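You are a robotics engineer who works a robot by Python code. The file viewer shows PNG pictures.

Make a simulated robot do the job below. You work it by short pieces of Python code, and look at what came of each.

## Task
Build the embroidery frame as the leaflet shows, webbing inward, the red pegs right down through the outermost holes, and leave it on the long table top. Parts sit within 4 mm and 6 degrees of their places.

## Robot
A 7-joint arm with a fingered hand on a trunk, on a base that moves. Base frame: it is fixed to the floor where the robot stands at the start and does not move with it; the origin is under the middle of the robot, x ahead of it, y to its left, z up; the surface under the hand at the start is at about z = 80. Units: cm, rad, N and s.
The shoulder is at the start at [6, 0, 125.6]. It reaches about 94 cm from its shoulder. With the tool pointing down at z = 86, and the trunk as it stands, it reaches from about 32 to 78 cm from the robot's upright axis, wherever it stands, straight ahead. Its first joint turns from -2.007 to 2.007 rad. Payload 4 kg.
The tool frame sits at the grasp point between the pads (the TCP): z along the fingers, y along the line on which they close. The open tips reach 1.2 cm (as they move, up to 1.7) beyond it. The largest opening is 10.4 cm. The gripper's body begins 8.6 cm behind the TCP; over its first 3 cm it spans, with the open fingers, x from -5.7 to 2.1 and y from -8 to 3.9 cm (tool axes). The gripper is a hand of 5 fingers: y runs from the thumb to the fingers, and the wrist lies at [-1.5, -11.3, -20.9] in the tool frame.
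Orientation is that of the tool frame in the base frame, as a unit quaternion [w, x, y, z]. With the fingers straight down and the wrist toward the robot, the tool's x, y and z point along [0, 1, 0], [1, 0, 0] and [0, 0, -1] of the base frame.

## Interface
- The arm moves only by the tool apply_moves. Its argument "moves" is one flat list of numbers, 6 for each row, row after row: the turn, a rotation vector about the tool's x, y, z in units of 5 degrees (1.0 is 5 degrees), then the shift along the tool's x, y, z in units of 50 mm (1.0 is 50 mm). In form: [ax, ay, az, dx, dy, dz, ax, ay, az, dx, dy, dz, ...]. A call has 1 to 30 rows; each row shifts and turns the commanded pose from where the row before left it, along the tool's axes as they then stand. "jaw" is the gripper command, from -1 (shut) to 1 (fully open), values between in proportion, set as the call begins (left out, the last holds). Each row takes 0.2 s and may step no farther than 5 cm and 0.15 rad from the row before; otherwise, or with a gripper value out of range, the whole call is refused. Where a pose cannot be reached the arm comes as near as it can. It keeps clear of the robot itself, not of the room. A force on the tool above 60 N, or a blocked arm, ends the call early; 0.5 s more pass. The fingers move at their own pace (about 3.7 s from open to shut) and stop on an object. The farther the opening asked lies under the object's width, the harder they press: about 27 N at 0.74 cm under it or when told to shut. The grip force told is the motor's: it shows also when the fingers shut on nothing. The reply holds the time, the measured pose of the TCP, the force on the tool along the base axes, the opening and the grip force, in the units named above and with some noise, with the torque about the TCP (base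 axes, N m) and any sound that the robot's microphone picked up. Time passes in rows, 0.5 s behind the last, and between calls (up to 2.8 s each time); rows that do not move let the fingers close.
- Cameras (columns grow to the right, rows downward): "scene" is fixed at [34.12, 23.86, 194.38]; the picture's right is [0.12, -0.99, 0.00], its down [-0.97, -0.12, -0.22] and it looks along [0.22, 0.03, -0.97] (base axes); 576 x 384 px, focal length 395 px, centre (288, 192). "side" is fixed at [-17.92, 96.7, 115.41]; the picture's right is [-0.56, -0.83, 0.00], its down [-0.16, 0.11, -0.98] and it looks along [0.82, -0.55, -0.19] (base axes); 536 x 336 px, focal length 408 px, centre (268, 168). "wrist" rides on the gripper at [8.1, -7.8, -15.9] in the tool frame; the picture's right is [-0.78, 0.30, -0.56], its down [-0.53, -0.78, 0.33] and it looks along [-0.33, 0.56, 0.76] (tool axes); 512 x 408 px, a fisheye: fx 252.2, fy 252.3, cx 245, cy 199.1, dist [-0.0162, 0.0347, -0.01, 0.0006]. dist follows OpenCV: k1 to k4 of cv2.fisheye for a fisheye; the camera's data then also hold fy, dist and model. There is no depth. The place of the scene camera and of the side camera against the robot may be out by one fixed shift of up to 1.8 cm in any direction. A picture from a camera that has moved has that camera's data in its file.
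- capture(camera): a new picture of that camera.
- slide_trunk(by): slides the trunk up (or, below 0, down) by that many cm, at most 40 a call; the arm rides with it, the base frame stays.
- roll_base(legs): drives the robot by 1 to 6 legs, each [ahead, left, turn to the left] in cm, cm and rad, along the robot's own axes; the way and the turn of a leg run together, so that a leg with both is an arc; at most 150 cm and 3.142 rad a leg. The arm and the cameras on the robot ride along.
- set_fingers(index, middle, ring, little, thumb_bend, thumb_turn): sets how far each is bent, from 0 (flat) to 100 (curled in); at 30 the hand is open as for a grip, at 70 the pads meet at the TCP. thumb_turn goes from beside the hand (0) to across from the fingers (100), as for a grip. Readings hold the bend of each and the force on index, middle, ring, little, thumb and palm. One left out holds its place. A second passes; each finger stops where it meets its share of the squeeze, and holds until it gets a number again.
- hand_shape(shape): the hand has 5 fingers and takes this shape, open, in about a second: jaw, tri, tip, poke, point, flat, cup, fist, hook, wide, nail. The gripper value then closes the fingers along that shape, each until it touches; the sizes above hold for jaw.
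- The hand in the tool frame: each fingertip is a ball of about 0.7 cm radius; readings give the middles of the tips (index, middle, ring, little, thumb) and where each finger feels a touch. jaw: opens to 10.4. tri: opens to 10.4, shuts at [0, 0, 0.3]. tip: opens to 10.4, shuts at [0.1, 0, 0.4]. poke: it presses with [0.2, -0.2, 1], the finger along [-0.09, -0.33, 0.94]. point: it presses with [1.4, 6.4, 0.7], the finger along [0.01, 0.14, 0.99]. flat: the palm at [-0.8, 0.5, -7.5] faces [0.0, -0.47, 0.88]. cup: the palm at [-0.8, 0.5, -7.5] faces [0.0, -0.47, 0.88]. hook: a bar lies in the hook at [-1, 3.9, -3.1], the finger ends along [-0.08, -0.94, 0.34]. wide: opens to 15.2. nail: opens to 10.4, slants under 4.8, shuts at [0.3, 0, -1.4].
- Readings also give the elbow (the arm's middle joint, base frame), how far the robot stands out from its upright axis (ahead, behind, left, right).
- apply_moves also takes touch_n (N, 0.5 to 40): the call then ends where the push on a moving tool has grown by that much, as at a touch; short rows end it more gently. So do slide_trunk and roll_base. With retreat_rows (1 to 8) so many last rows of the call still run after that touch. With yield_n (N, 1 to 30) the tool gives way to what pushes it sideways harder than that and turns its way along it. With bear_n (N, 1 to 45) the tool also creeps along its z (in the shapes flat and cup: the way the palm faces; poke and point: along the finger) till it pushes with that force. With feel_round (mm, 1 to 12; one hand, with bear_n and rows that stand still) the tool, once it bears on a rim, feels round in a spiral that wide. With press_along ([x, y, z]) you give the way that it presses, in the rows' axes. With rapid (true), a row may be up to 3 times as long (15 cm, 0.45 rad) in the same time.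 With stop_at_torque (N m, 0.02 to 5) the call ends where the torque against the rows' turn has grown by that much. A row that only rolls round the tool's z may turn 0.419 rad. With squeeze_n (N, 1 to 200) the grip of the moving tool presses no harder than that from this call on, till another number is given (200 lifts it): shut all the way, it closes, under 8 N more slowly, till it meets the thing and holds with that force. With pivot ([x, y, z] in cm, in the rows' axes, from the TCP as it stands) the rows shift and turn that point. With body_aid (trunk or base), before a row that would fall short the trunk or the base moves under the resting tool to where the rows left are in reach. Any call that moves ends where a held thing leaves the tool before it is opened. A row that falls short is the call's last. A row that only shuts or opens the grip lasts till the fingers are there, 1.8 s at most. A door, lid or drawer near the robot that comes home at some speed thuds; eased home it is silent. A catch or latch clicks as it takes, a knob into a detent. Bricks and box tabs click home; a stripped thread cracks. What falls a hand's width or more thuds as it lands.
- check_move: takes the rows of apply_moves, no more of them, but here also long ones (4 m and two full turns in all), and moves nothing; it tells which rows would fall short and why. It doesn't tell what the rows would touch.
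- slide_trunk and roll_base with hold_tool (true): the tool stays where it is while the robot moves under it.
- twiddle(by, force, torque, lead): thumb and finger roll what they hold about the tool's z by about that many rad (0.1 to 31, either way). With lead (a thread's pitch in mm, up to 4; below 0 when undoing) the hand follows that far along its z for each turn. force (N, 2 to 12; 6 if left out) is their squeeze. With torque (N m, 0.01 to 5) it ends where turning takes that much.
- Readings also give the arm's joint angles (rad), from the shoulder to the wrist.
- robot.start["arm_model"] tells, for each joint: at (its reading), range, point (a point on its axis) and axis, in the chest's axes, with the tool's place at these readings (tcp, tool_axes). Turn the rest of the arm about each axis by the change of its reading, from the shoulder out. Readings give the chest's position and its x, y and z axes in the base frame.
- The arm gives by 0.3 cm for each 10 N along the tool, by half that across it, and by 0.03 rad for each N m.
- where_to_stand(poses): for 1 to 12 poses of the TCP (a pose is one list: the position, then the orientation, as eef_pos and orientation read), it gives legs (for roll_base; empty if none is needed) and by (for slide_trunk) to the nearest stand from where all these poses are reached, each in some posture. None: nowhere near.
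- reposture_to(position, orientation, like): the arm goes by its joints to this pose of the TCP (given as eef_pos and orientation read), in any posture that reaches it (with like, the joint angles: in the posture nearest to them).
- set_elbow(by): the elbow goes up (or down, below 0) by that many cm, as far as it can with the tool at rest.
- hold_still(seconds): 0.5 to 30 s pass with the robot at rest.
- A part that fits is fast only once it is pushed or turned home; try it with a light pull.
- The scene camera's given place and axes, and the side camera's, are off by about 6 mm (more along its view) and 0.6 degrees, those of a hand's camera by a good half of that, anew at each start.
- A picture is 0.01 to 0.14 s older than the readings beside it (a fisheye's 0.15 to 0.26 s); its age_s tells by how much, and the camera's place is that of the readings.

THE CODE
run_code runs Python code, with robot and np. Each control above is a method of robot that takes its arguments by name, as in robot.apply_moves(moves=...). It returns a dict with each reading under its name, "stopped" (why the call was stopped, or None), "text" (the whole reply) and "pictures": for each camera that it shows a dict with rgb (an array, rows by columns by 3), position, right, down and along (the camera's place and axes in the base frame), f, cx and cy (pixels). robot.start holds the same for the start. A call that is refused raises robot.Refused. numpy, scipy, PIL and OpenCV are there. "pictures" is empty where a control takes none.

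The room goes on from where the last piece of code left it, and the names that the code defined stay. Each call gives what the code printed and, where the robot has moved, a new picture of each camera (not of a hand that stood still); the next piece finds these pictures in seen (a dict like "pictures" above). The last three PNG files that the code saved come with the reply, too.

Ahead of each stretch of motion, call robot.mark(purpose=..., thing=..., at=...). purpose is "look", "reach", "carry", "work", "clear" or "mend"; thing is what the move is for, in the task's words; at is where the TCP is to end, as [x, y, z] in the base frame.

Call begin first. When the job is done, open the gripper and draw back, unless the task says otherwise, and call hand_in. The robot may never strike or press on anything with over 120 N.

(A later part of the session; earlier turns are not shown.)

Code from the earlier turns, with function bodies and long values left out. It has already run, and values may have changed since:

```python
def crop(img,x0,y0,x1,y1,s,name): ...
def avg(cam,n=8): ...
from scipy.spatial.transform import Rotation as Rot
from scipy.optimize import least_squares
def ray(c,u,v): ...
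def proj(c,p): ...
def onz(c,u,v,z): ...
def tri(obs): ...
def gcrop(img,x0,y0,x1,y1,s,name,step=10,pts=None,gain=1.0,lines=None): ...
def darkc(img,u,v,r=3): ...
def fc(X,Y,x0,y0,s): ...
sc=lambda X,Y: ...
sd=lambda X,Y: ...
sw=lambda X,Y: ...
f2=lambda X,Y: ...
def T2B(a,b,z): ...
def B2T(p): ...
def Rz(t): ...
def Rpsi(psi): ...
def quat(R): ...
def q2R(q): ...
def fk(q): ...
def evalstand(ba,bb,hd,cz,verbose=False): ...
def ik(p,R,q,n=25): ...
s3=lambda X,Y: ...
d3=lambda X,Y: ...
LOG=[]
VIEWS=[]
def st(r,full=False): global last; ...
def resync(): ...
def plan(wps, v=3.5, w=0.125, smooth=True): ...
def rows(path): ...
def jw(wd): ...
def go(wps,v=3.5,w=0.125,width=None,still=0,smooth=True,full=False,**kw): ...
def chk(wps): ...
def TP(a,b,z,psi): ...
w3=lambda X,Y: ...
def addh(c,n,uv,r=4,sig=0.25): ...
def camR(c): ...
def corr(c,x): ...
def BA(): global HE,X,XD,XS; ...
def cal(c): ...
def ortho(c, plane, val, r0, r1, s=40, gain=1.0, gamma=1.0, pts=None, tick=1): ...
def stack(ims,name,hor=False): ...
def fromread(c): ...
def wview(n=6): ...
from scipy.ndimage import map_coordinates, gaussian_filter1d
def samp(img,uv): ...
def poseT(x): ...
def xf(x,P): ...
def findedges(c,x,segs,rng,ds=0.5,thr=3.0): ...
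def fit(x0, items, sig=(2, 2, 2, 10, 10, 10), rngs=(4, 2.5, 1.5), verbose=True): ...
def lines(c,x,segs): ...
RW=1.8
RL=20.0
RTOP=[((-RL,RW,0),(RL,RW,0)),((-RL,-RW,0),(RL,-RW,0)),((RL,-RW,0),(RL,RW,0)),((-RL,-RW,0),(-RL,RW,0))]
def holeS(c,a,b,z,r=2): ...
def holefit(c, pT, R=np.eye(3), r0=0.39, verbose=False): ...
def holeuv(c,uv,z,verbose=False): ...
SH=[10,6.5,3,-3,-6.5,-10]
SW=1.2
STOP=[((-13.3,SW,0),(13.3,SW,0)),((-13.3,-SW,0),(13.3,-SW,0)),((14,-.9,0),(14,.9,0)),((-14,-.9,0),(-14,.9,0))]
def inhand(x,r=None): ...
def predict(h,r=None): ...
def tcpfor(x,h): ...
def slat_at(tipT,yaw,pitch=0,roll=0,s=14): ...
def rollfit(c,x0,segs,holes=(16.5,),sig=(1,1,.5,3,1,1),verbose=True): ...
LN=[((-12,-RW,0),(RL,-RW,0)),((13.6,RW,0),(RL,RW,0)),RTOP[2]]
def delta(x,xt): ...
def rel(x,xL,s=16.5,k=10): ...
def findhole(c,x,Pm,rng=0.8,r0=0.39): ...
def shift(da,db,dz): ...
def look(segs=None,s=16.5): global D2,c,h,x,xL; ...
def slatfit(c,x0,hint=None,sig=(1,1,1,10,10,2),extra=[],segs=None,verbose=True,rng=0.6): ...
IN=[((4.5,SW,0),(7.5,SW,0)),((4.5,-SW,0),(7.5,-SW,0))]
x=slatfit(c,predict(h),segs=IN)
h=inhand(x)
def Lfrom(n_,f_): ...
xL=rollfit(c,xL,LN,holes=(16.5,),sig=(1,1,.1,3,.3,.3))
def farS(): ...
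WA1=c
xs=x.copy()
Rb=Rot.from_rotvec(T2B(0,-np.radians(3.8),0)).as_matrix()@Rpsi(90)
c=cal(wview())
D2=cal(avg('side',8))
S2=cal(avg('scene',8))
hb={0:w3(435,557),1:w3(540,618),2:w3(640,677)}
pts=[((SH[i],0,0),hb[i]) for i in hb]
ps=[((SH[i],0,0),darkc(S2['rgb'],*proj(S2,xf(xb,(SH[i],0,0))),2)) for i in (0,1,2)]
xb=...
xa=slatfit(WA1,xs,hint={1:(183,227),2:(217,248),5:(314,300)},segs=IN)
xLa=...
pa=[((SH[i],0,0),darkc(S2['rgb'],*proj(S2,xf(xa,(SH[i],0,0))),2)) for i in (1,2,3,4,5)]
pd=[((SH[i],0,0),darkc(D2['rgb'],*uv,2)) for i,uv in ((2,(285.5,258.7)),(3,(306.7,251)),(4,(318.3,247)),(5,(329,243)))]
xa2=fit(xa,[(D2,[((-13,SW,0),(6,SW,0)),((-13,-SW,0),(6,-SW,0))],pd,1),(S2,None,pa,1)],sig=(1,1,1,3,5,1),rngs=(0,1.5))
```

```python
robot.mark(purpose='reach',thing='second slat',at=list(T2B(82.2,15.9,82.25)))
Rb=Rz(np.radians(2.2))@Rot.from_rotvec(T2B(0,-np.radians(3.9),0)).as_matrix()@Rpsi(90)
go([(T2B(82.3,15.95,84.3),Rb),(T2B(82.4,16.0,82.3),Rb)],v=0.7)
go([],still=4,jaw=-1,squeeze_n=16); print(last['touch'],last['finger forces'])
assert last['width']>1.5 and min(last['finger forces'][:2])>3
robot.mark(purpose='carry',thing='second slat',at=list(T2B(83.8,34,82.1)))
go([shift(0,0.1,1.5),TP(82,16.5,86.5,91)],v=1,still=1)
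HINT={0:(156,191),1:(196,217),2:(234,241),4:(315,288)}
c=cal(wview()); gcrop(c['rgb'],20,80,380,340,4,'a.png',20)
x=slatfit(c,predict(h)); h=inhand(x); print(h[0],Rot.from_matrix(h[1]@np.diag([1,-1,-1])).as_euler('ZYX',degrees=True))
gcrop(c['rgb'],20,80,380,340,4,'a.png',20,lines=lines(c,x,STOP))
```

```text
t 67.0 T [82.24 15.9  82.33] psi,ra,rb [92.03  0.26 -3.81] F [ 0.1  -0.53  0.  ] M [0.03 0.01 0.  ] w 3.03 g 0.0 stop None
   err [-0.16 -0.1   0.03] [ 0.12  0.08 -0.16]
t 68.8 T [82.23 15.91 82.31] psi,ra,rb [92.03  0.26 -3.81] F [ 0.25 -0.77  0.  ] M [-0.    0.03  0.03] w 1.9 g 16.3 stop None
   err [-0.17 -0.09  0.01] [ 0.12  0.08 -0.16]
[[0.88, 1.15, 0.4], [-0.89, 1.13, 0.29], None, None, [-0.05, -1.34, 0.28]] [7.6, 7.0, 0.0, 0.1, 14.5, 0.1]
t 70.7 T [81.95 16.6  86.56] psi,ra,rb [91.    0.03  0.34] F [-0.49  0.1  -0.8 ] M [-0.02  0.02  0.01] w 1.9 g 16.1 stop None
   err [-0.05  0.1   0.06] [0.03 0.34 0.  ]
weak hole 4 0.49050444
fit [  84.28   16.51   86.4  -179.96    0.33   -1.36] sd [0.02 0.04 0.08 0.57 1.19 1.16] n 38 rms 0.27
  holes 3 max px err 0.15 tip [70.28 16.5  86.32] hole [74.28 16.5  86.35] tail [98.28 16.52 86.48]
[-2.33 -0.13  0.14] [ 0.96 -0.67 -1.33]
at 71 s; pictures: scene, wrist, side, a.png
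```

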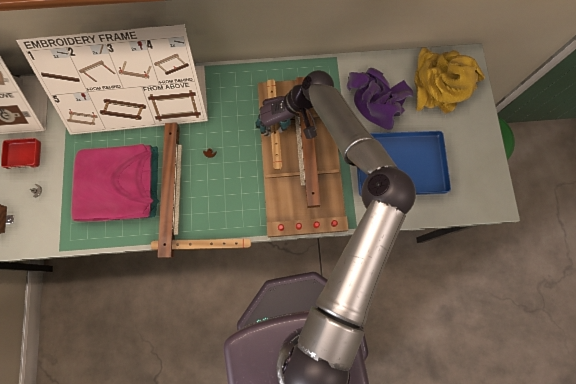

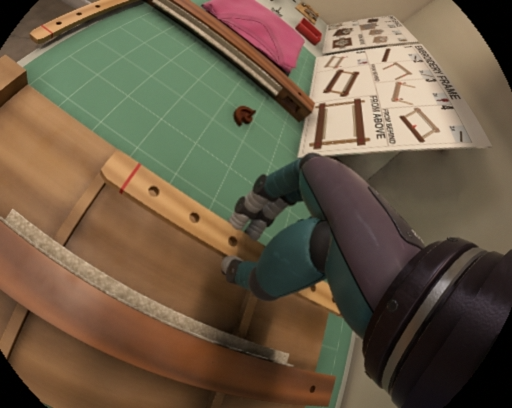

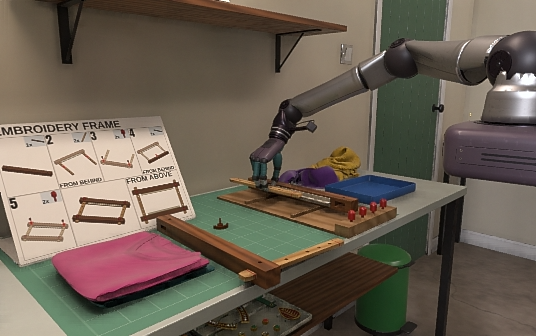

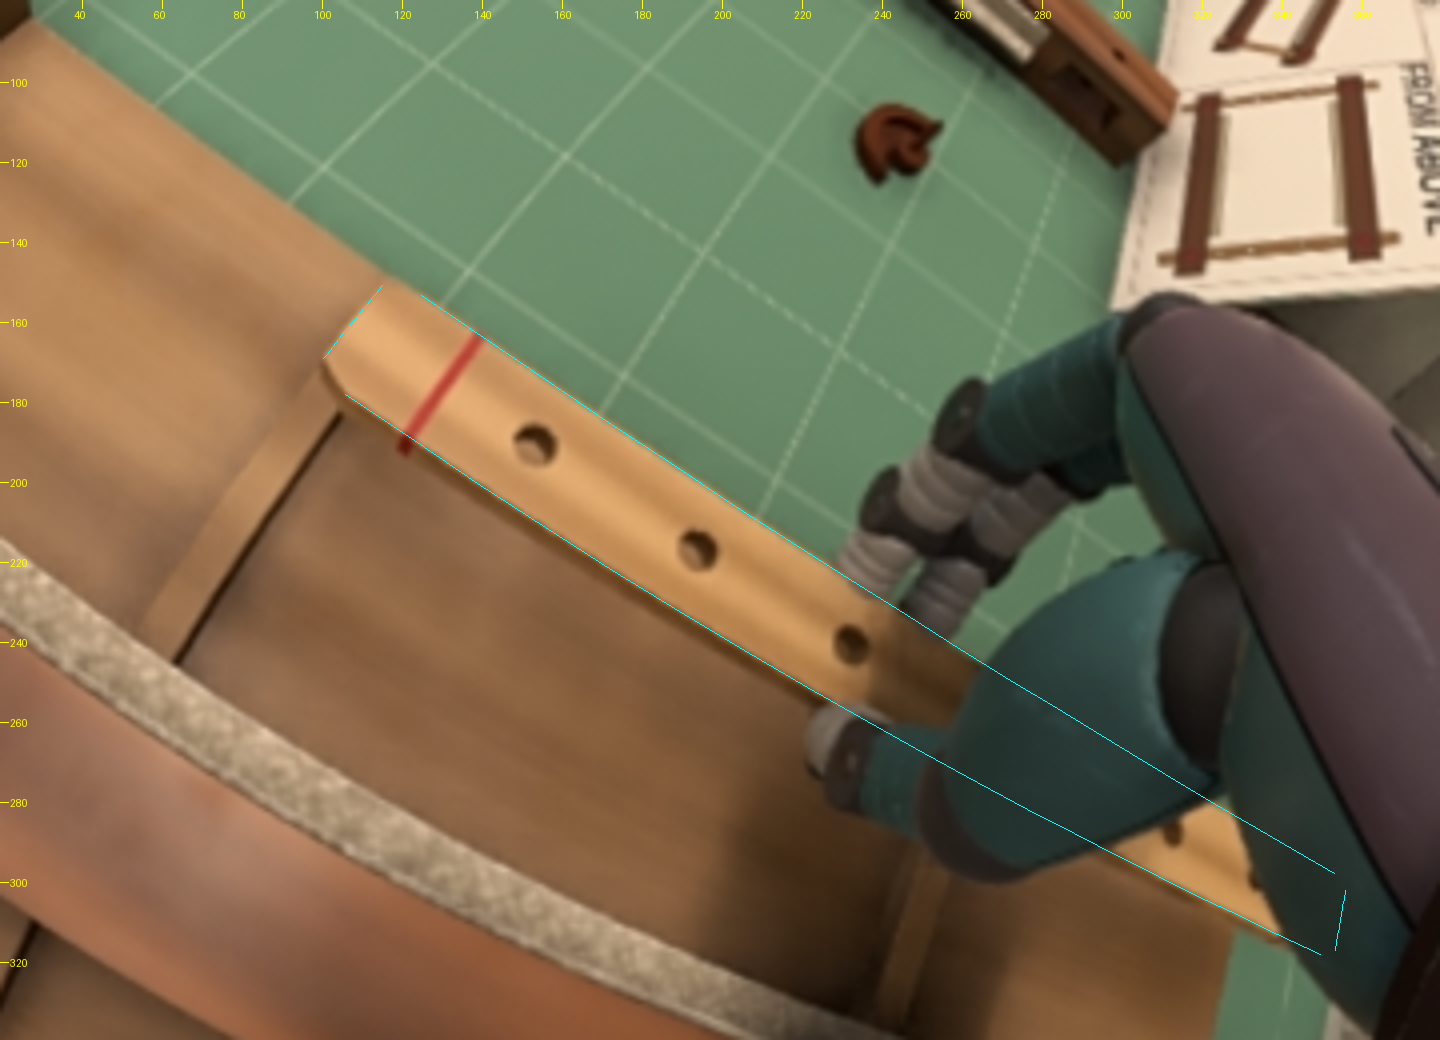

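```python
def slatfit(c,x0,hint=None,sig=(1,1,1,10,10,2),extra=[],segs=None,verbose=True,rng=0.6):
    hint=HINT if hint is None else hint
    x=np.array(x0,float)
    if segs is None: segs=[((5,SW,0),(11.5,SW,0)),((5,-SW,0),(11.5,-SW,0))]
    x=fit(x,[(c,None,[((SH[i],0,0),np.array(uv,float)) for i,uv in hint.items()],.3)],sig=(1,1,1,5,5,1),rngs=(0,),verbose=False)
    pts=[]
    for i in list(hint):
        uv,q=findhole(c,x,(SH[i],0,0),rng)
        if q>0.42: pts.append(((SH[i],0,0),uv)); hint[i]=uv
        else: print('weak hole',i,q)
    x=fit(x,[(c,None,pts,1)],sig=(1,1,1,5,5,1),rngs=(0,),verbose=False)
    x=fit(x,[(c,segs,pts,1.5)]+extra,sig=sig,rngs=(2,1.5),verbose=verbose)
    e=max(np.linalg.norm(proj(c,xf(x,P))-uv) for P,uv in pts); print('  holes',len(pts),'max px err',round(e,2),'tip',B2T(xf(x,(14,0,0))),'hole',B2T(xf(x,(10,0,0))),'tail',B2T(xf(x,(-14,0,0))))
    assert e<0.9 and len(pts)>=3
    return x
x=slatfit(c,x); h=inhand(x); eh=Rot.from_matrix(h[1]@np.diag([1,-1,-1])).as_euler('ZYX',degrees=True); print(h[0],eh); assert np.abs(eh).max()<2.5
p,R=tcpfor(slat_at([84.5,45.0,82.1],86.9),h); print(B2T(p))
go([TP(81.5,19,88.3,80),(p+T2B(-0.3,-1,5.5),Rz(0.05)@R),(p+T2B(0,0,2.5),R)],v=2.5)
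go([(p,R)],v=0.8,still=1)
c=cal(wview()); x=slatfit(c,predict(h)); h=inhand(x)
gcrop(c['rgb'],0,0,512,408,3,'a.png',20,lines=lines(c,x,STOP)+lines(c,xL,RTOP))
D2=cal(avg('side',6)); gcrop(D2['rgb'],140,170,290,270,9,'c.png',lines=lines(D2,x,STOP))
```

```text
fit [  84.27   16.51   86.39 -179.85   -0.03   -1.28] sd [0.02 0.02 0.04 0.14 0.27 0.95] n 40 rms 0.28
  holes 4 max px err 0.18 tip [70.27 16.47 86.39] hole [74.27 16.48 86.39] tail [98.27 16.55 86.38]
[-2.33 -0.13  0.16] [ 0.85 -0.31 -1.25]
[83.97 33.34 82.27]
t 75.0 T [83.94 33.31 84.87] psi,ra,rb [-2.39  0.08  1.38] F [ 0.41  0.02 -0.4 ] M [-0.01  0.02  0.01] w 1.9 g 15.9 stop None
   err [-0.03 -0.03  0.1 ] [-0.3   0.15 -0.13]
t 76.4 T [83.84 33.26 82.23] psi,ra,rb [-2.39  0.08  1.38] F [-0.22 -0.06 -0.9 ] M [-0.   -0.02  0.02] w 1.9 g 15.7 stop None
   err [-0.13 -0.07 -0.04] [-0.3   0.15 -0.13]
fit [83.59 30.96 82.07 86.31  0.23  0.38] sd [0.02 0.01 0.04 0.15 0.29 0.93] n 40 rms 0.27
  holes 4 max px err 0.17 tip [84.49 44.93 82.02] hole [84.23 40.94 82.03] tail [82.69 16.99 82.13]
at 76 s; pictures: scene, wrist, side, a.png, c.png
```

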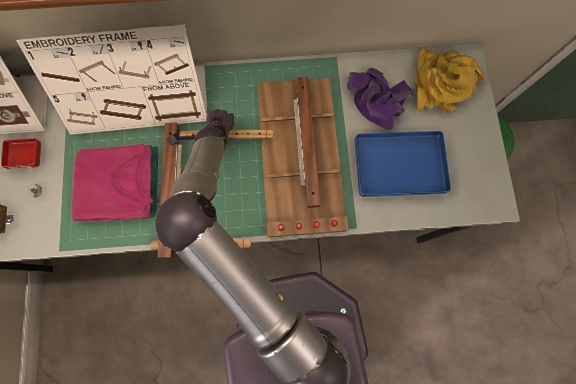

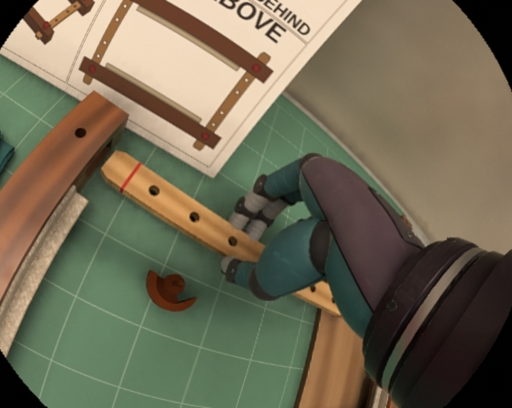

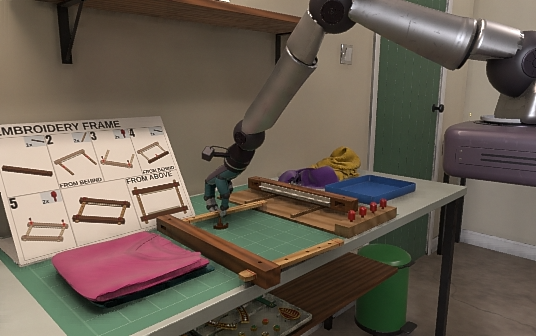

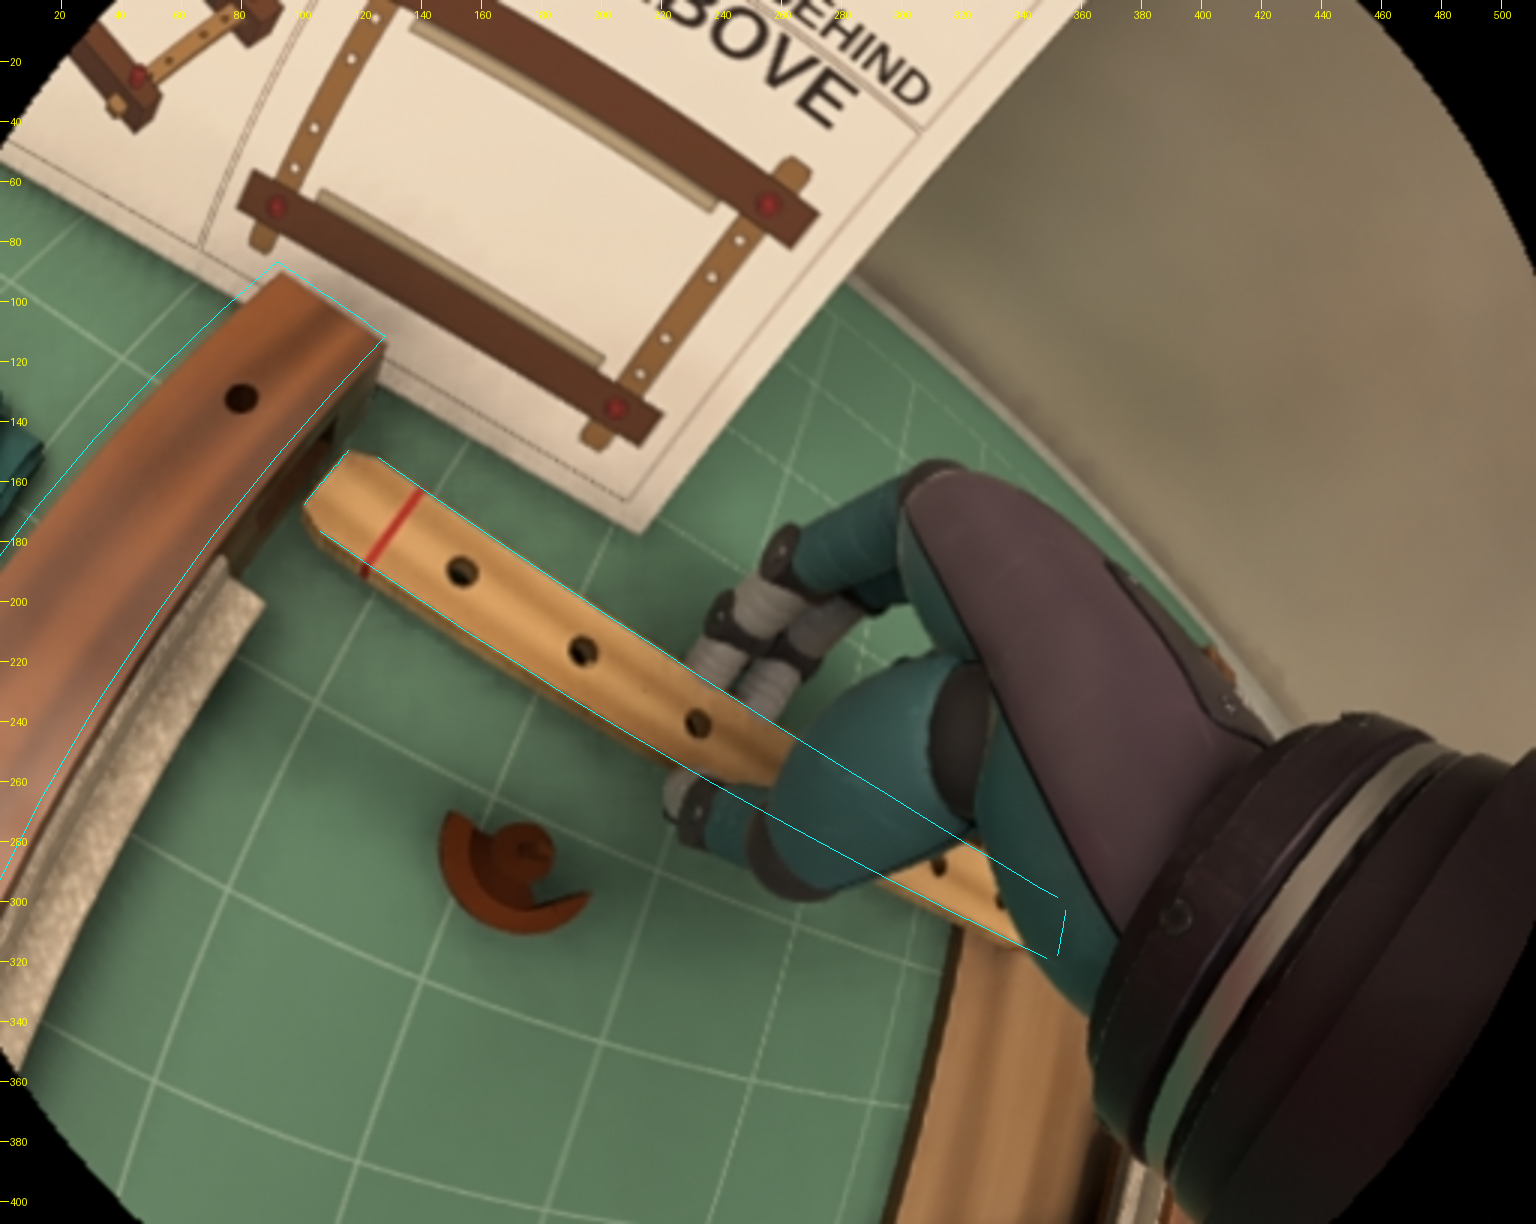

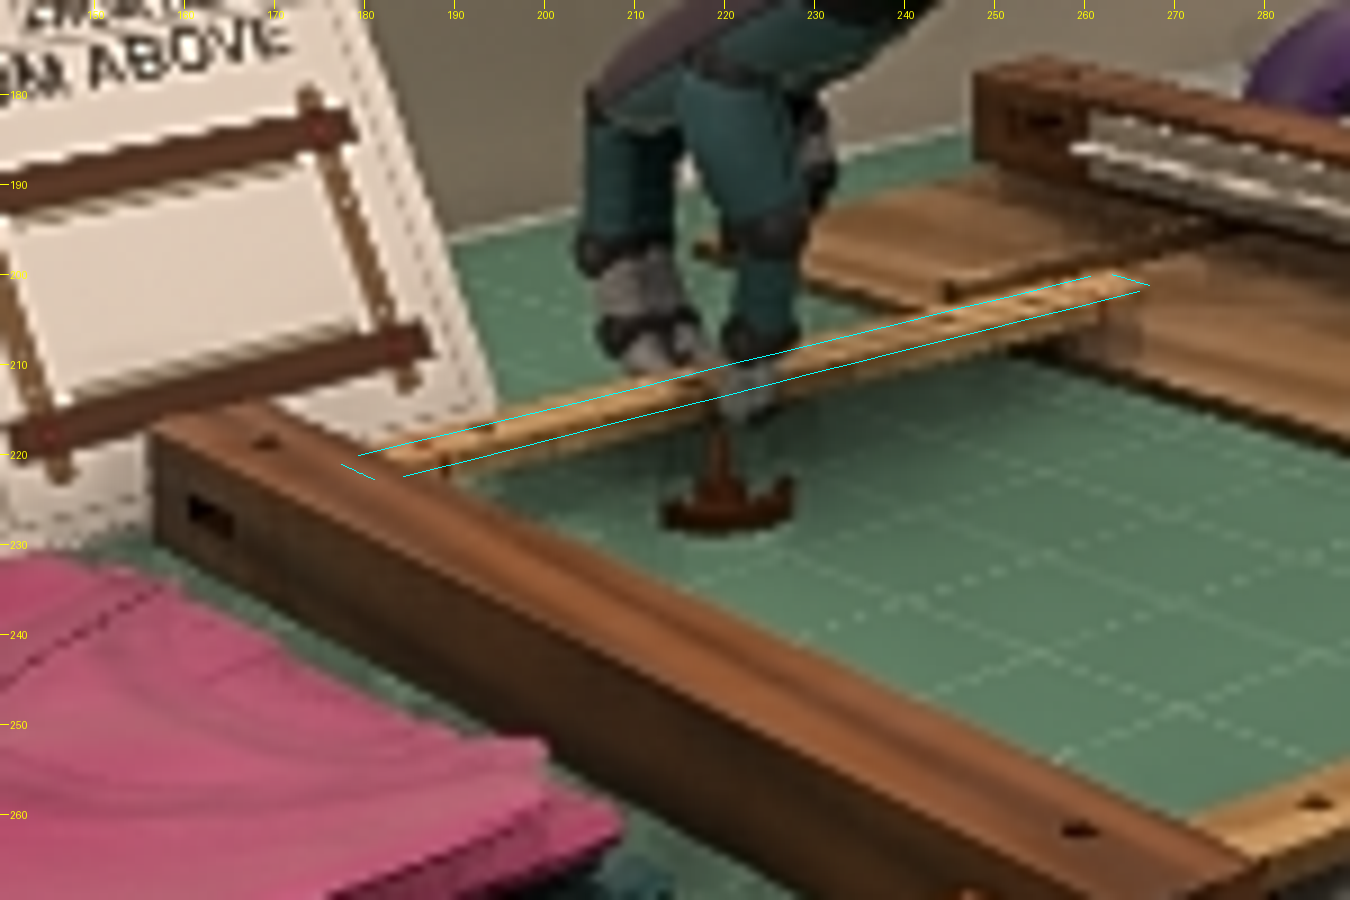

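```python
LNn=LN
LN=[((-RL,-RW,0),(-11,-RW,0)),((-RL,RW,0),(-13.6,RW,0)),((-12,RW,0),(-3,RW,0)),RTOP[3]]
def Lsnap(c,xL,s,uv):
    xL=xL.copy(); xL[:2]+=(B2T(onz(c,*uv,83.27))-B2T(xf(xL,(s,0,0))))[:2]; return xL
xL=Lsnap(c,xL,-16.5,(80,132.5))
xL1=rollfit(c,np.r_[xL[:2],83.27,xL[3],0,0],LN,holes=(-16.5,),sig=(1,1,.5,3,.3,.3)); rel(x,xL1,-16.5)
xL=rollfit(c,np.r_[xL[:2],83.27,xL[3],0,0],LN,holes=(-16.5,),sig=(1,1,.1,3,.3,.3)); rel(x,xL,-16.5)
# mat grid as a height and tilt reference
def matfit(c,arng,brng,verbose=True,x0=(55.05,22.5,80.05,0,0,0),mask=None):
    x0=np.array(x0,float); x=x0.copy()
    for rng in (4,2):
        Ps=[];Us=[];Ns=[]
        L=[((5*i,b_,0),(0,1,0)) for i in range(0,10) if arng[0]<=55+5*i<=arng[1] for b_ in np.arange(brng[0]-22.5,brng[1]-22.5,0.5) if 0.6<b_%5<4.4]
        L+=[((a_,5*j,0),(1,0,0)) for j in range(0,9) if brng[0]<=22.5+5*j<=brng[1] for a_ in np.arange(max(arng[0]-55,0),arng[1]-55,0.5) if 0.6<a_%5<4.4]
        Pm=np.array([l[0] for l in L],float); T=np.array([l[1] for l in L],float); uv=proj(c,xf(x,Pm)); d=proj(c,xf(x,Pm+T*.01))-uv; d/=np.linalg.norm(d,axis=1)[:,None]; nn=np.stack([-d[:,1],d[:,0]],1)
        s=np.arange(-rng-3,rng+3.01,0.125); pr=np.mean([samp(c['rgb'],uv[:,None]+nn[:,None]*s[None,:,None]+d[:,None]*k) for k in (-1.5,0,1.5)],0)
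        green=((pr[...,1]>pr[...,0]*1.08)&(pr[...,1]>pr[...,2]*1.12)&(pr[...,0]>0.6*pr[...,1])).all(1)&(uv.min(1)>5)&(uv[:,1]<402)
        g=-gaussian_filter1d(np.log(pr.sum(2)+1),7,axis=1,order=2)*64; g=g*(np.abs(s)<=rng); j=g.argmax(1); ok=green&(g.max(1)>0.025)&(np.abs(s[j])<rng)
        Pm,U,N=Pm[ok],(uv+nn*s[j][:,None])[ok],nn[ok]
        r=least_squares(lambda x:np.r_[(x-x0)/[1,1,1,2,2,2],((proj(c,xf(x,Pm))-U)*N).sum(1)/0.5],x,loss='cauchy'); x=r.x
    if verbose: print('mat',x,'sd',np.sqrt(np.diag(np.linalg.inv(r.jac.T@r.jac))),'n',ok.sum())
    return x
m=matfit(c,(60,90),(22,56)); print('mat z under the slot',B2T(xf(m,(29.5,25,0))))
for v in (VIEWS[-8],VIEWS[-7],VIEWS[-6],VIEWS[-5]):
    m=matfit(cal(v),(54,76),(22,60)); print(v['read']['clock'],B2T(xf(m,(-3.5,25,0))))
```

```text
fit [ 68.04  48.39  83.01 176.95  -0.04   0.01] sd [0.04 0.03 0.1  0.11 0.26 0.28] n 60 rms 0.3
  err [np.float64(0.11)] holes [51.57 49.27 83.02] [84.52 47.51 82.99]
  in roller frame: tip [-0.11  2.58 -0.98] hole [-0.06  6.58 -0.96] ang [-0.64  0.22  0.34]
fit [ 68.03  48.37  83.09 176.98  -0.21   0.06] sd [0.04 0.04 0.12 0.13 0.34 0.3 ] n 61 rms 0.56
  err [np.float64(0.11)] holes [51.55 49.24 83.15] [84.5  47.5  83.03]
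  in roller frame: tip [-0.13  2.57 -1.01] hole [-0.08  6.57 -1.  ] ang [-0.67  0.17  0.17]
mat [55.35 22.51 79.69  0.13  0.08 -0.06] sd [0.01 0.01 0.04 0.03 0.11 0.06] n 195
mat z under the slot [84.79 47.58 79.63]
mat [55.18 22.76 79.92  0.05  0.16  0.02] sd [0.03 0.01 0.05 0.07 0.09 0.1 ] n 172
52.8 [51.66 47.76 79.94]
mat [55.25 22.67 79.84  0.    0.18 -0.  ] sd [0.03 0.01 0.05 0.07 0.1  0.1 ] n 165
56.3 [51.75 47.67 79.85]
mat [55.24 22.61 79.9  -0.01  0.03 -0.07] sd [0.03 0.01 0.06 0.07 0.1  0.11] n 155
57.4 [51.74 47.61 79.87]
mat [55.27 22.64 79.91  0.02  0.01 -0.03] sd [0.03 0.01 0.06 0.07 0.11 0.11] n 156
58.0 [51.76 47.63 79.9 ]
at 76 s; pictures: none, as the robot has not moved
```

```python
ZL=83.0
def look(segs=None,s=-16.5):
    global c,x,h,xL
    c=cal(wview()); x=slatfit(c,predict(h),segs=segs); h=inhand(x)
    x0=np.r_[xL[:2],ZL,xL[3],0,0]; uv,q=findhole(c,x0,(s,0,0),1.0); x0[:2]+=(B2T(onz(c,*uv,ZL))-B2T(xf(x0,(s,0,0))))[:2]
    x0=rollfit(c,x0,LN,holes=(s,),sig=(1,1,.1,3,.3,.3),verbose=False)
    xL=rollfit(c,np.r_[x0[:2],ZL,x0[3],0,0],LN,holes=(s,),sig=(1,1,.15,3,.3,.3)); rel(x,xL,s)
    print('  inhand',h[0],Rot.from_matrix(h[1]@np.diag([1,-1,-1])).as_euler('ZYX',degrees=True))
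    gcrop(c['rgb'],20,80,380,340,4,'a.png',20,lines=lines(c,x,STOP)+lines(c,xL,RTOP))
def slat_target(y,s=-16.5,dyaw=0.1,z=-1.27): return slat_at(B2T(xf(xL,(s,y,z))),xL[3]-90+dyaw,0,0)
robot.mark(purpose='work',thing='second slat',at=list(T2B(84.2,39.9,81.95)))
go([delta(x,slat_target(1.7))],v=0.3,still=1)
look()
```

```text
t 77.6 T [83.94 34.18 81.9 ] psi,ra,rb [-1.42  0.43  0.93] F [-0.47 -0.82 -0.4 ] M [ 0.    0.   -0.02] w 1.9 g 15.4 stop None
   err [-0.1  -0.02 -0.07] [-0.14  0.08  0.06]
fit [83.74 31.87 81.71 87.3  -0.13 -0.21] sd [0.02 0.01 0.04 0.15 0.29 0.93] n 40 rms 0.26
  holes 4 max px err 0.16 tip [84.4  45.86 81.75] hole [84.21 41.86 81.74] tail [83.08 17.89 81.68]
  err [np.float64(0.13)] holes [51.47 49.21 83.06] [84.44 47.66 83.14]
fit [ 67.95  48.43  83.13 177.33   0.08  -0.04] sd [0.04 0.03 0.1  0.1  0.26 0.29] n 62 rms 0.46
  err [np.float64(0.13)] holes [51.47 49.2  83.11] [84.43 47.66 83.15]
  in roller frame: tip [-0.06  1.8  -1.4 ] hole [-0.05  5.8  -1.41] ang [-0.03 -0.09 -0.14]
  inhand [-2.31 -0.14  0.17] [ 1.28 -0.25 -1.16]
at 78 s; pictures: scene, wrist, side, a.png
```

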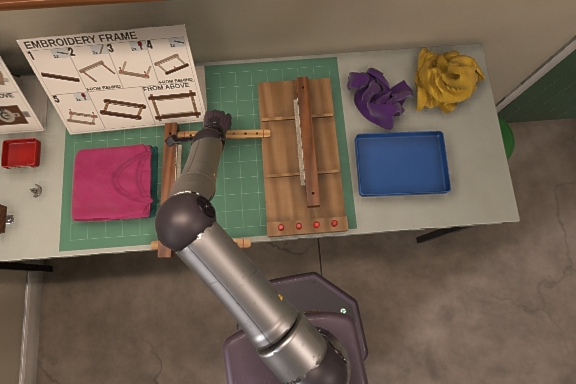

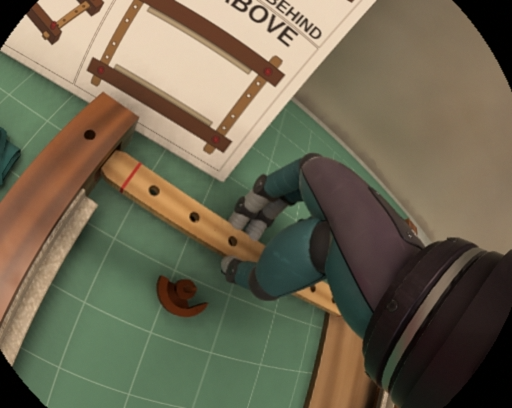

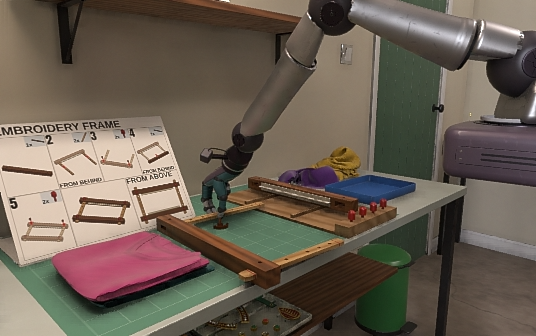

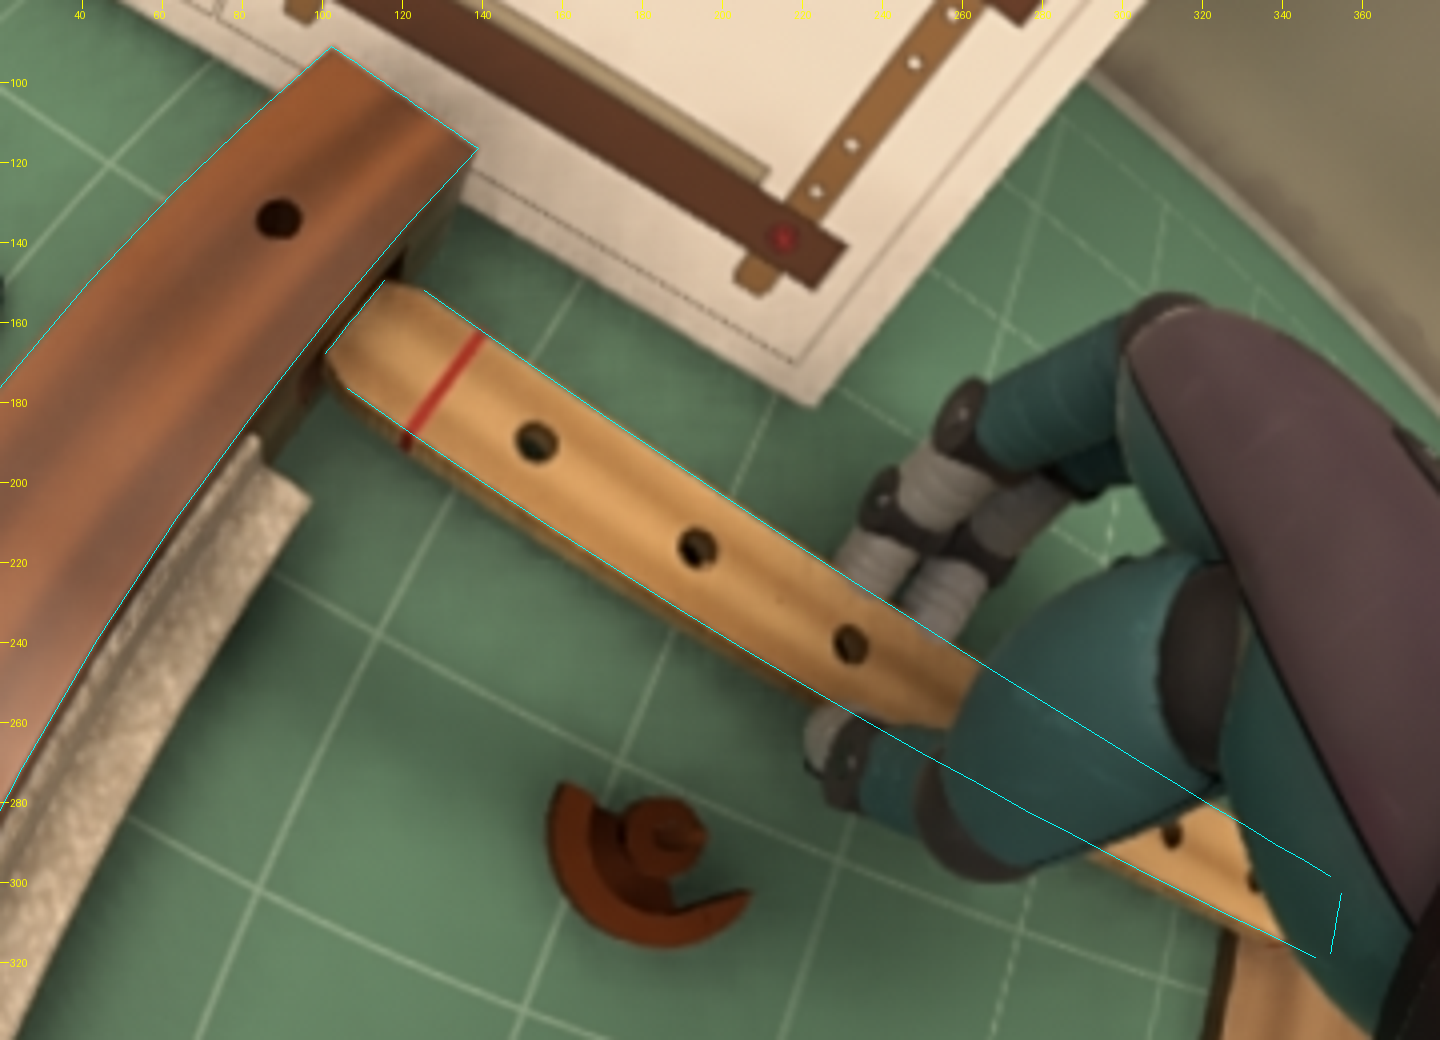

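```python
ZL=83.08
go([shift(3.3*0.047-0.03,3.3,0.08)],v=0.4,still=1)
look(segs=[((5,SW,0),(9.5,SW,0)),((5,-SW,0),(9.5,-SW,0))]); m=matfit(c,(60,90),(22,56))
```

```text
t 79.9 T [83.94 37.41 81.97] psi,ra,rb [-1.33  0.43  0.93] F [-0.57 -0.8   0.3 ] M [ 0.01 -0.05 -0.06] w 1.86 g 16.3 stop None
   err [-0.23 -0.1  -0.08] [-0.14  0.08  0.15]
fit [83.68 35.11 81.8  86.76 -0.28 -0.31] sd [0.02 0.01 0.04 0.14 0.25 1.01] n 32 rms 0.21
  holes 4 max px err 0.09 tip [84.48 49.09 81.87] hole [84.25 45.09 81.85] tail [82.89 21.13 81.73]
  err [np.float64(0.21)] holes [51.5 49.5 83.1] [84.45 47.75 83.11]
fit [ 67.97  48.62  83.11 176.97   0.    -0.  ] sd [0.04 0.01 0.08 0.08 0.24 0.29] n 63 rms 0.9
  err [np.float64(0.2)] holes [51.5  49.49 83.11] [84.45 47.75 83.11]
  in roller frame: tip [ 0.05 -1.33 -1.24] hole [ 0.06  2.67 -1.26] ang [-0.21 -0.28 -0.31]
  inhand [-2.31 -0.2   0.16] [ 1.9  -0.09 -1.27]
mat [55.26 22.71 79.97  0.19  0.29 -0.11] sd [0.01 0.02 0.05 0.03 0.13 0.06] n 171
at 80 s; pictures: scene, wrist, side, a.png
```

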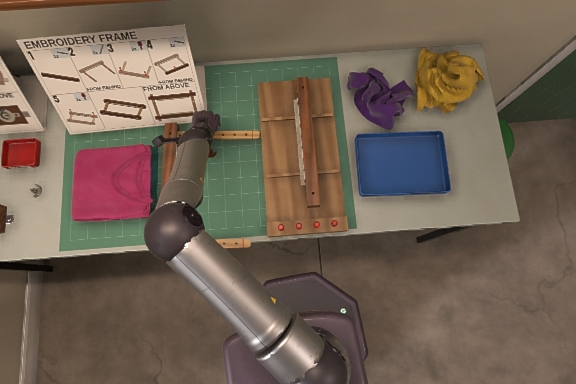

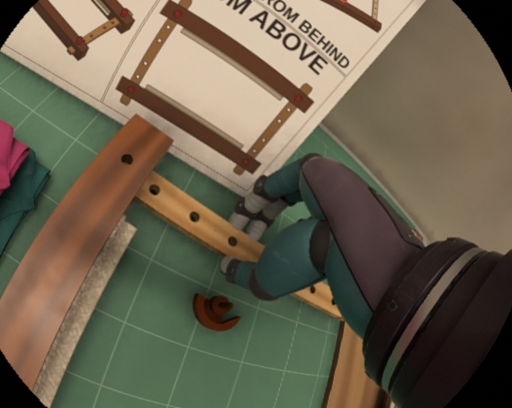

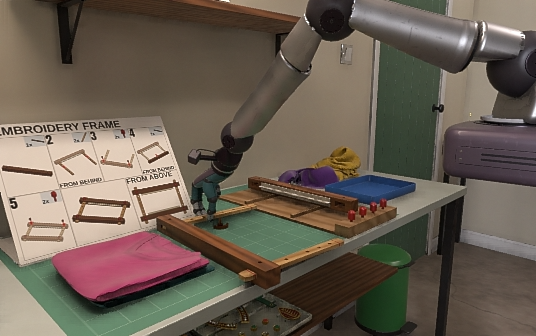

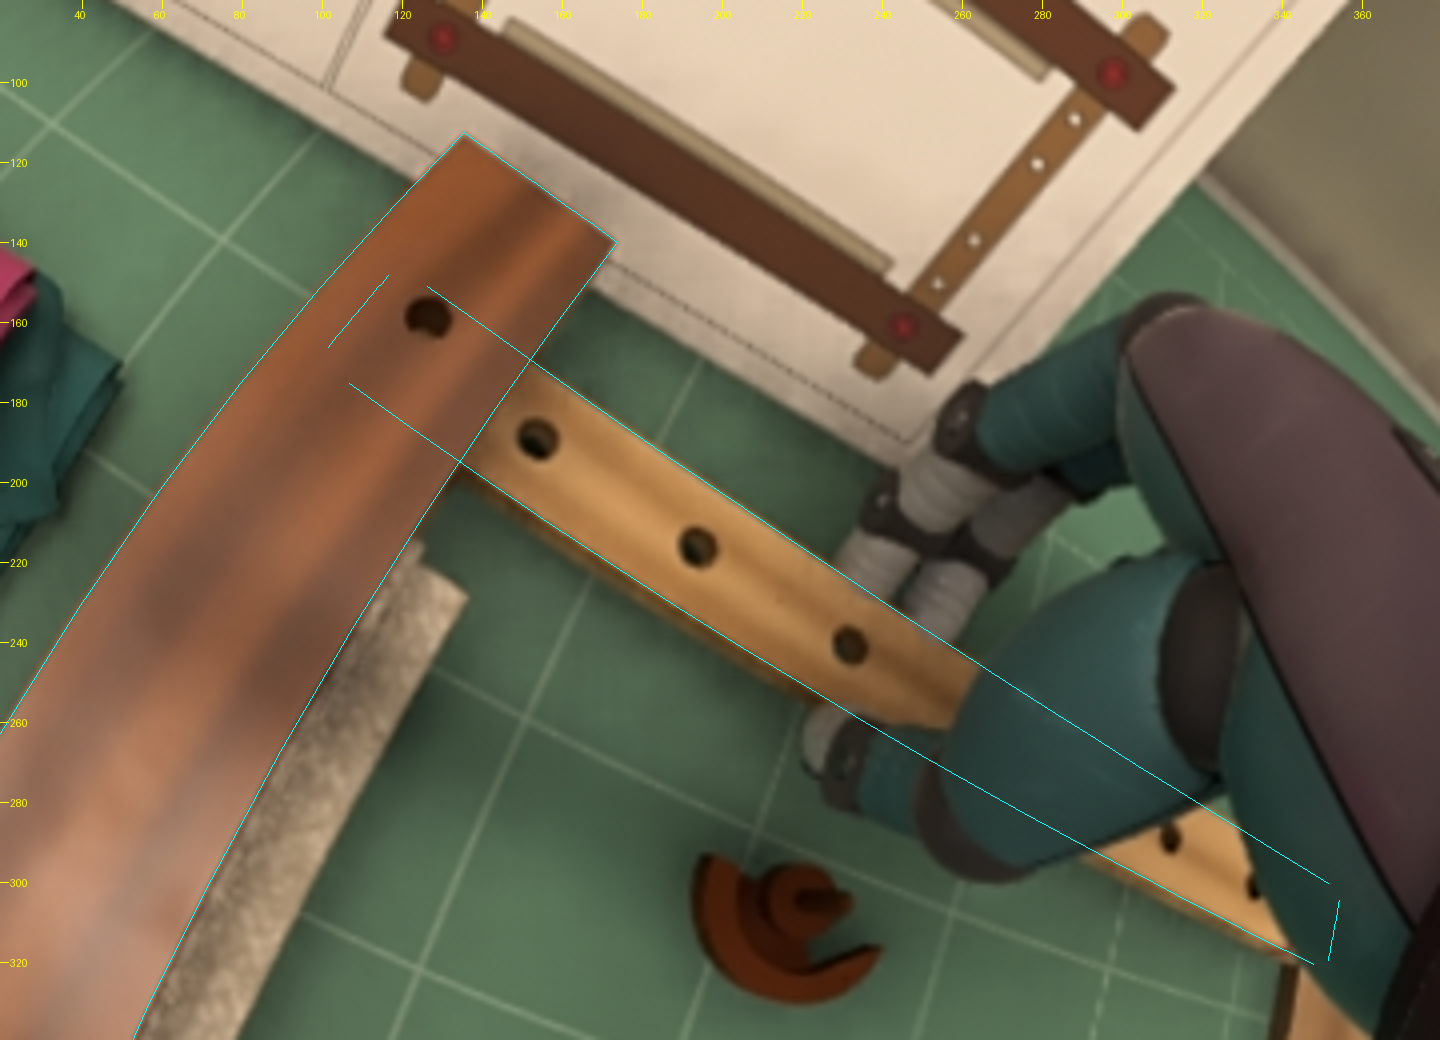

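```python
go([shift(0.15,0.6,0.03),shift(0.24,2.35,0.03)],v=0.35,still=1)
HINT.pop(0)
LN=[((-RL,-RW,0),(-18.3,-RW,0)),((-14,-RW,0),(-8,-RW,0)),((-RL,RW,0),(-13.6,RW,0)),RTOP[3]]
look(segs=IN); m=matfit(c,(60,90),(22,56))
```

```text
t 81.9 T [84.25 39.79 82.13] psi,ra,rb [-1.33  0.43  0.93] F [-0.08 -1.41  0.7 ] M [ 0.03 -0.04  0.01] w 1.85 g 15.9 stop None
   err [-0.16 -0.06  0.05] [-0.14  0.08  0.15]
fit [83.99 37.48 81.96 87.41 -0.48 -0.75] sd [0.04 0.04 0.09 0.23 0.47 1.36] n 24 rms 0.17
  holes 3 max px err 0.09 tip [84.62 51.47 82.08] hole [84.44 47.47 82.05] tail [83.36 23.5  81.85]
  err [np.float64(0.03)] holes [51.49 49.53 83.19] [84.44 47.72 83.26]
fit [ 67.96  48.61  83.26 176.88   0.04  -0.  ] sd [0.04 0.03 0.11 0.13 0.27 0.29] n 41 rms 0.21
  err [np.float64(0.03)] holes [51.48 49.51 83.25] [84.43 47.72 83.28]
  in roller frame: tip [ 0.02 -3.76 -1.2 ] hole [-0.02  0.24 -1.23] ang [ 0.53 -0.47 -0.71]
  inhand [-2.32 -0.2   0.15] [ 1.25  0.09 -1.7 ]
mat [55.22 22.72 80.12  0.14  0.28 -0.04] sd [0.01 0.02 0.06 0.03 0.14 0.06] n 162
at 82 s; pictures: scene, wrist, side, a.png
```

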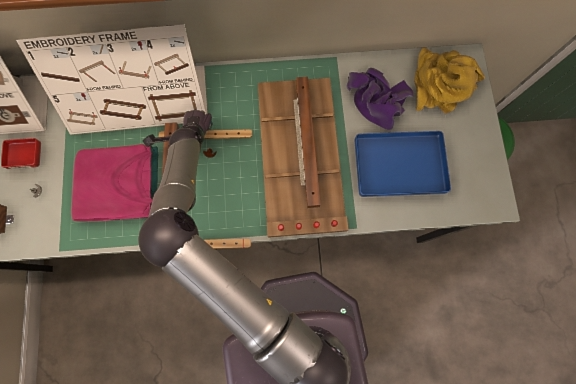

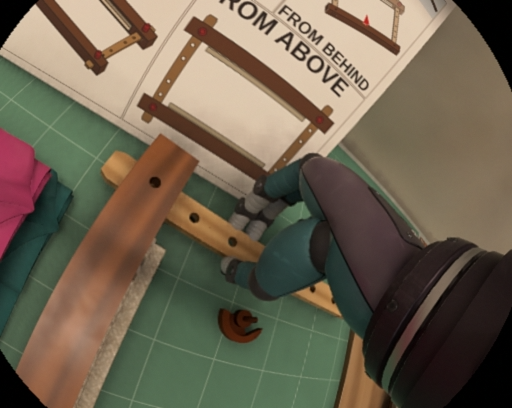

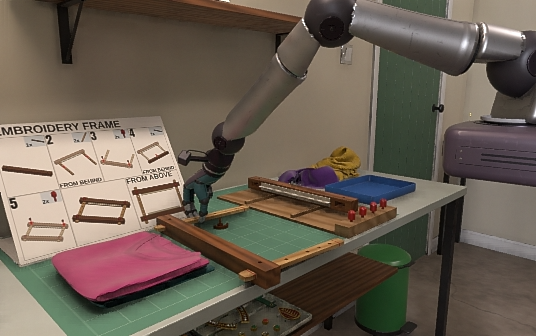

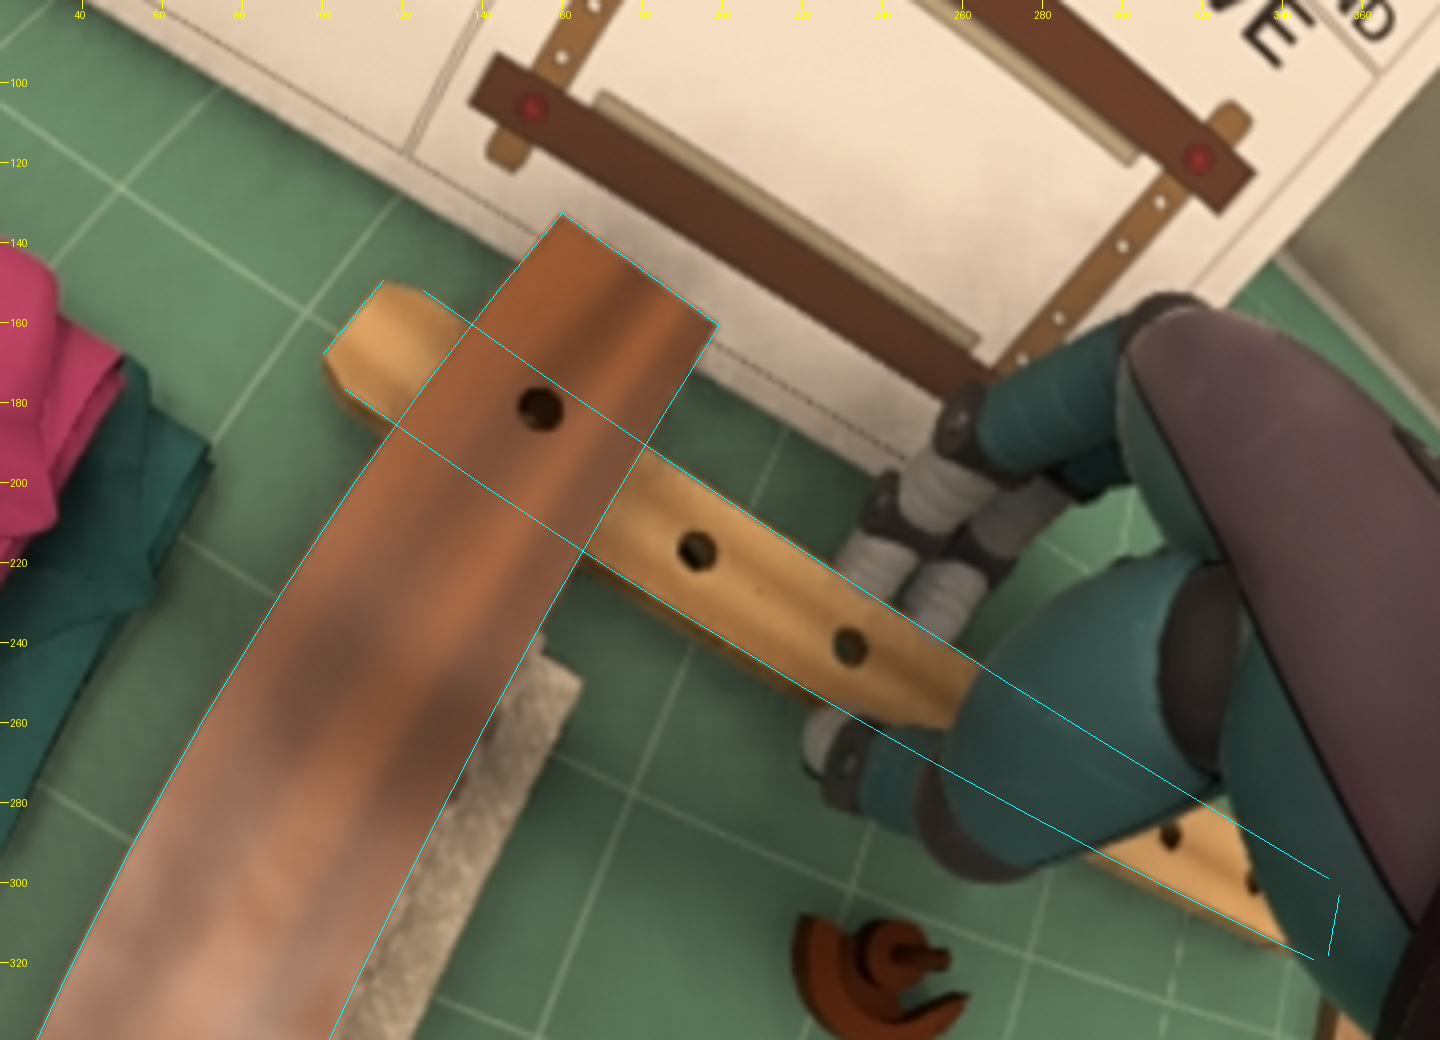

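```python
ZL=83.22
go([shift(0.0,0.18,0)],v=0.35,still=2)
look(segs=IN)
```

```text
t 82.5 T [84.3  39.97 82.05] psi,ra,rb [-1.33  0.43  0.93] F [ 0.18 -0.65  0.5 ] M [-0.01  0.01 -0.02] w 1.85 g 16.1 stop None
   err [-0.11 -0.07 -0.03] [-0.14  0.08  0.15]
fit [84.04 37.64 81.86 87.02 -0.35 -1.1 ] sd [0.04 0.04 0.09 0.24 0.49 1.38] n 24 rms 0.23
  holes 3 max px err 0.1 tip [84.77 51.62 81.94] hole [84.56 47.63 81.92] tail [83.32 23.66 81.77]
  err [np.float64(0.16)] holes [51.55 49.36 83.23] [84.5  47.62 83.22]
fit [ 68.02  48.48  83.24 177.    -0.03   0.02] sd [0.04 0.03 0.09 0.13 0.24 0.3 ] n 42 rms 0.29
  err [np.float64(0.15)] holes [51.54 49.35 83.25] [84.5  47.62 83.23]
  in roller frame: tip [-0.06 -4.01 -1.29] hole [-0.06 -0.01 -1.31] ang [ 0.02 -0.37 -1.13]
  inhand [-2.33 -0.2   0.18] [ 1.64 -0.03 -2.05]
at 83 s; pictures: scene, wrist, side, a.png
```

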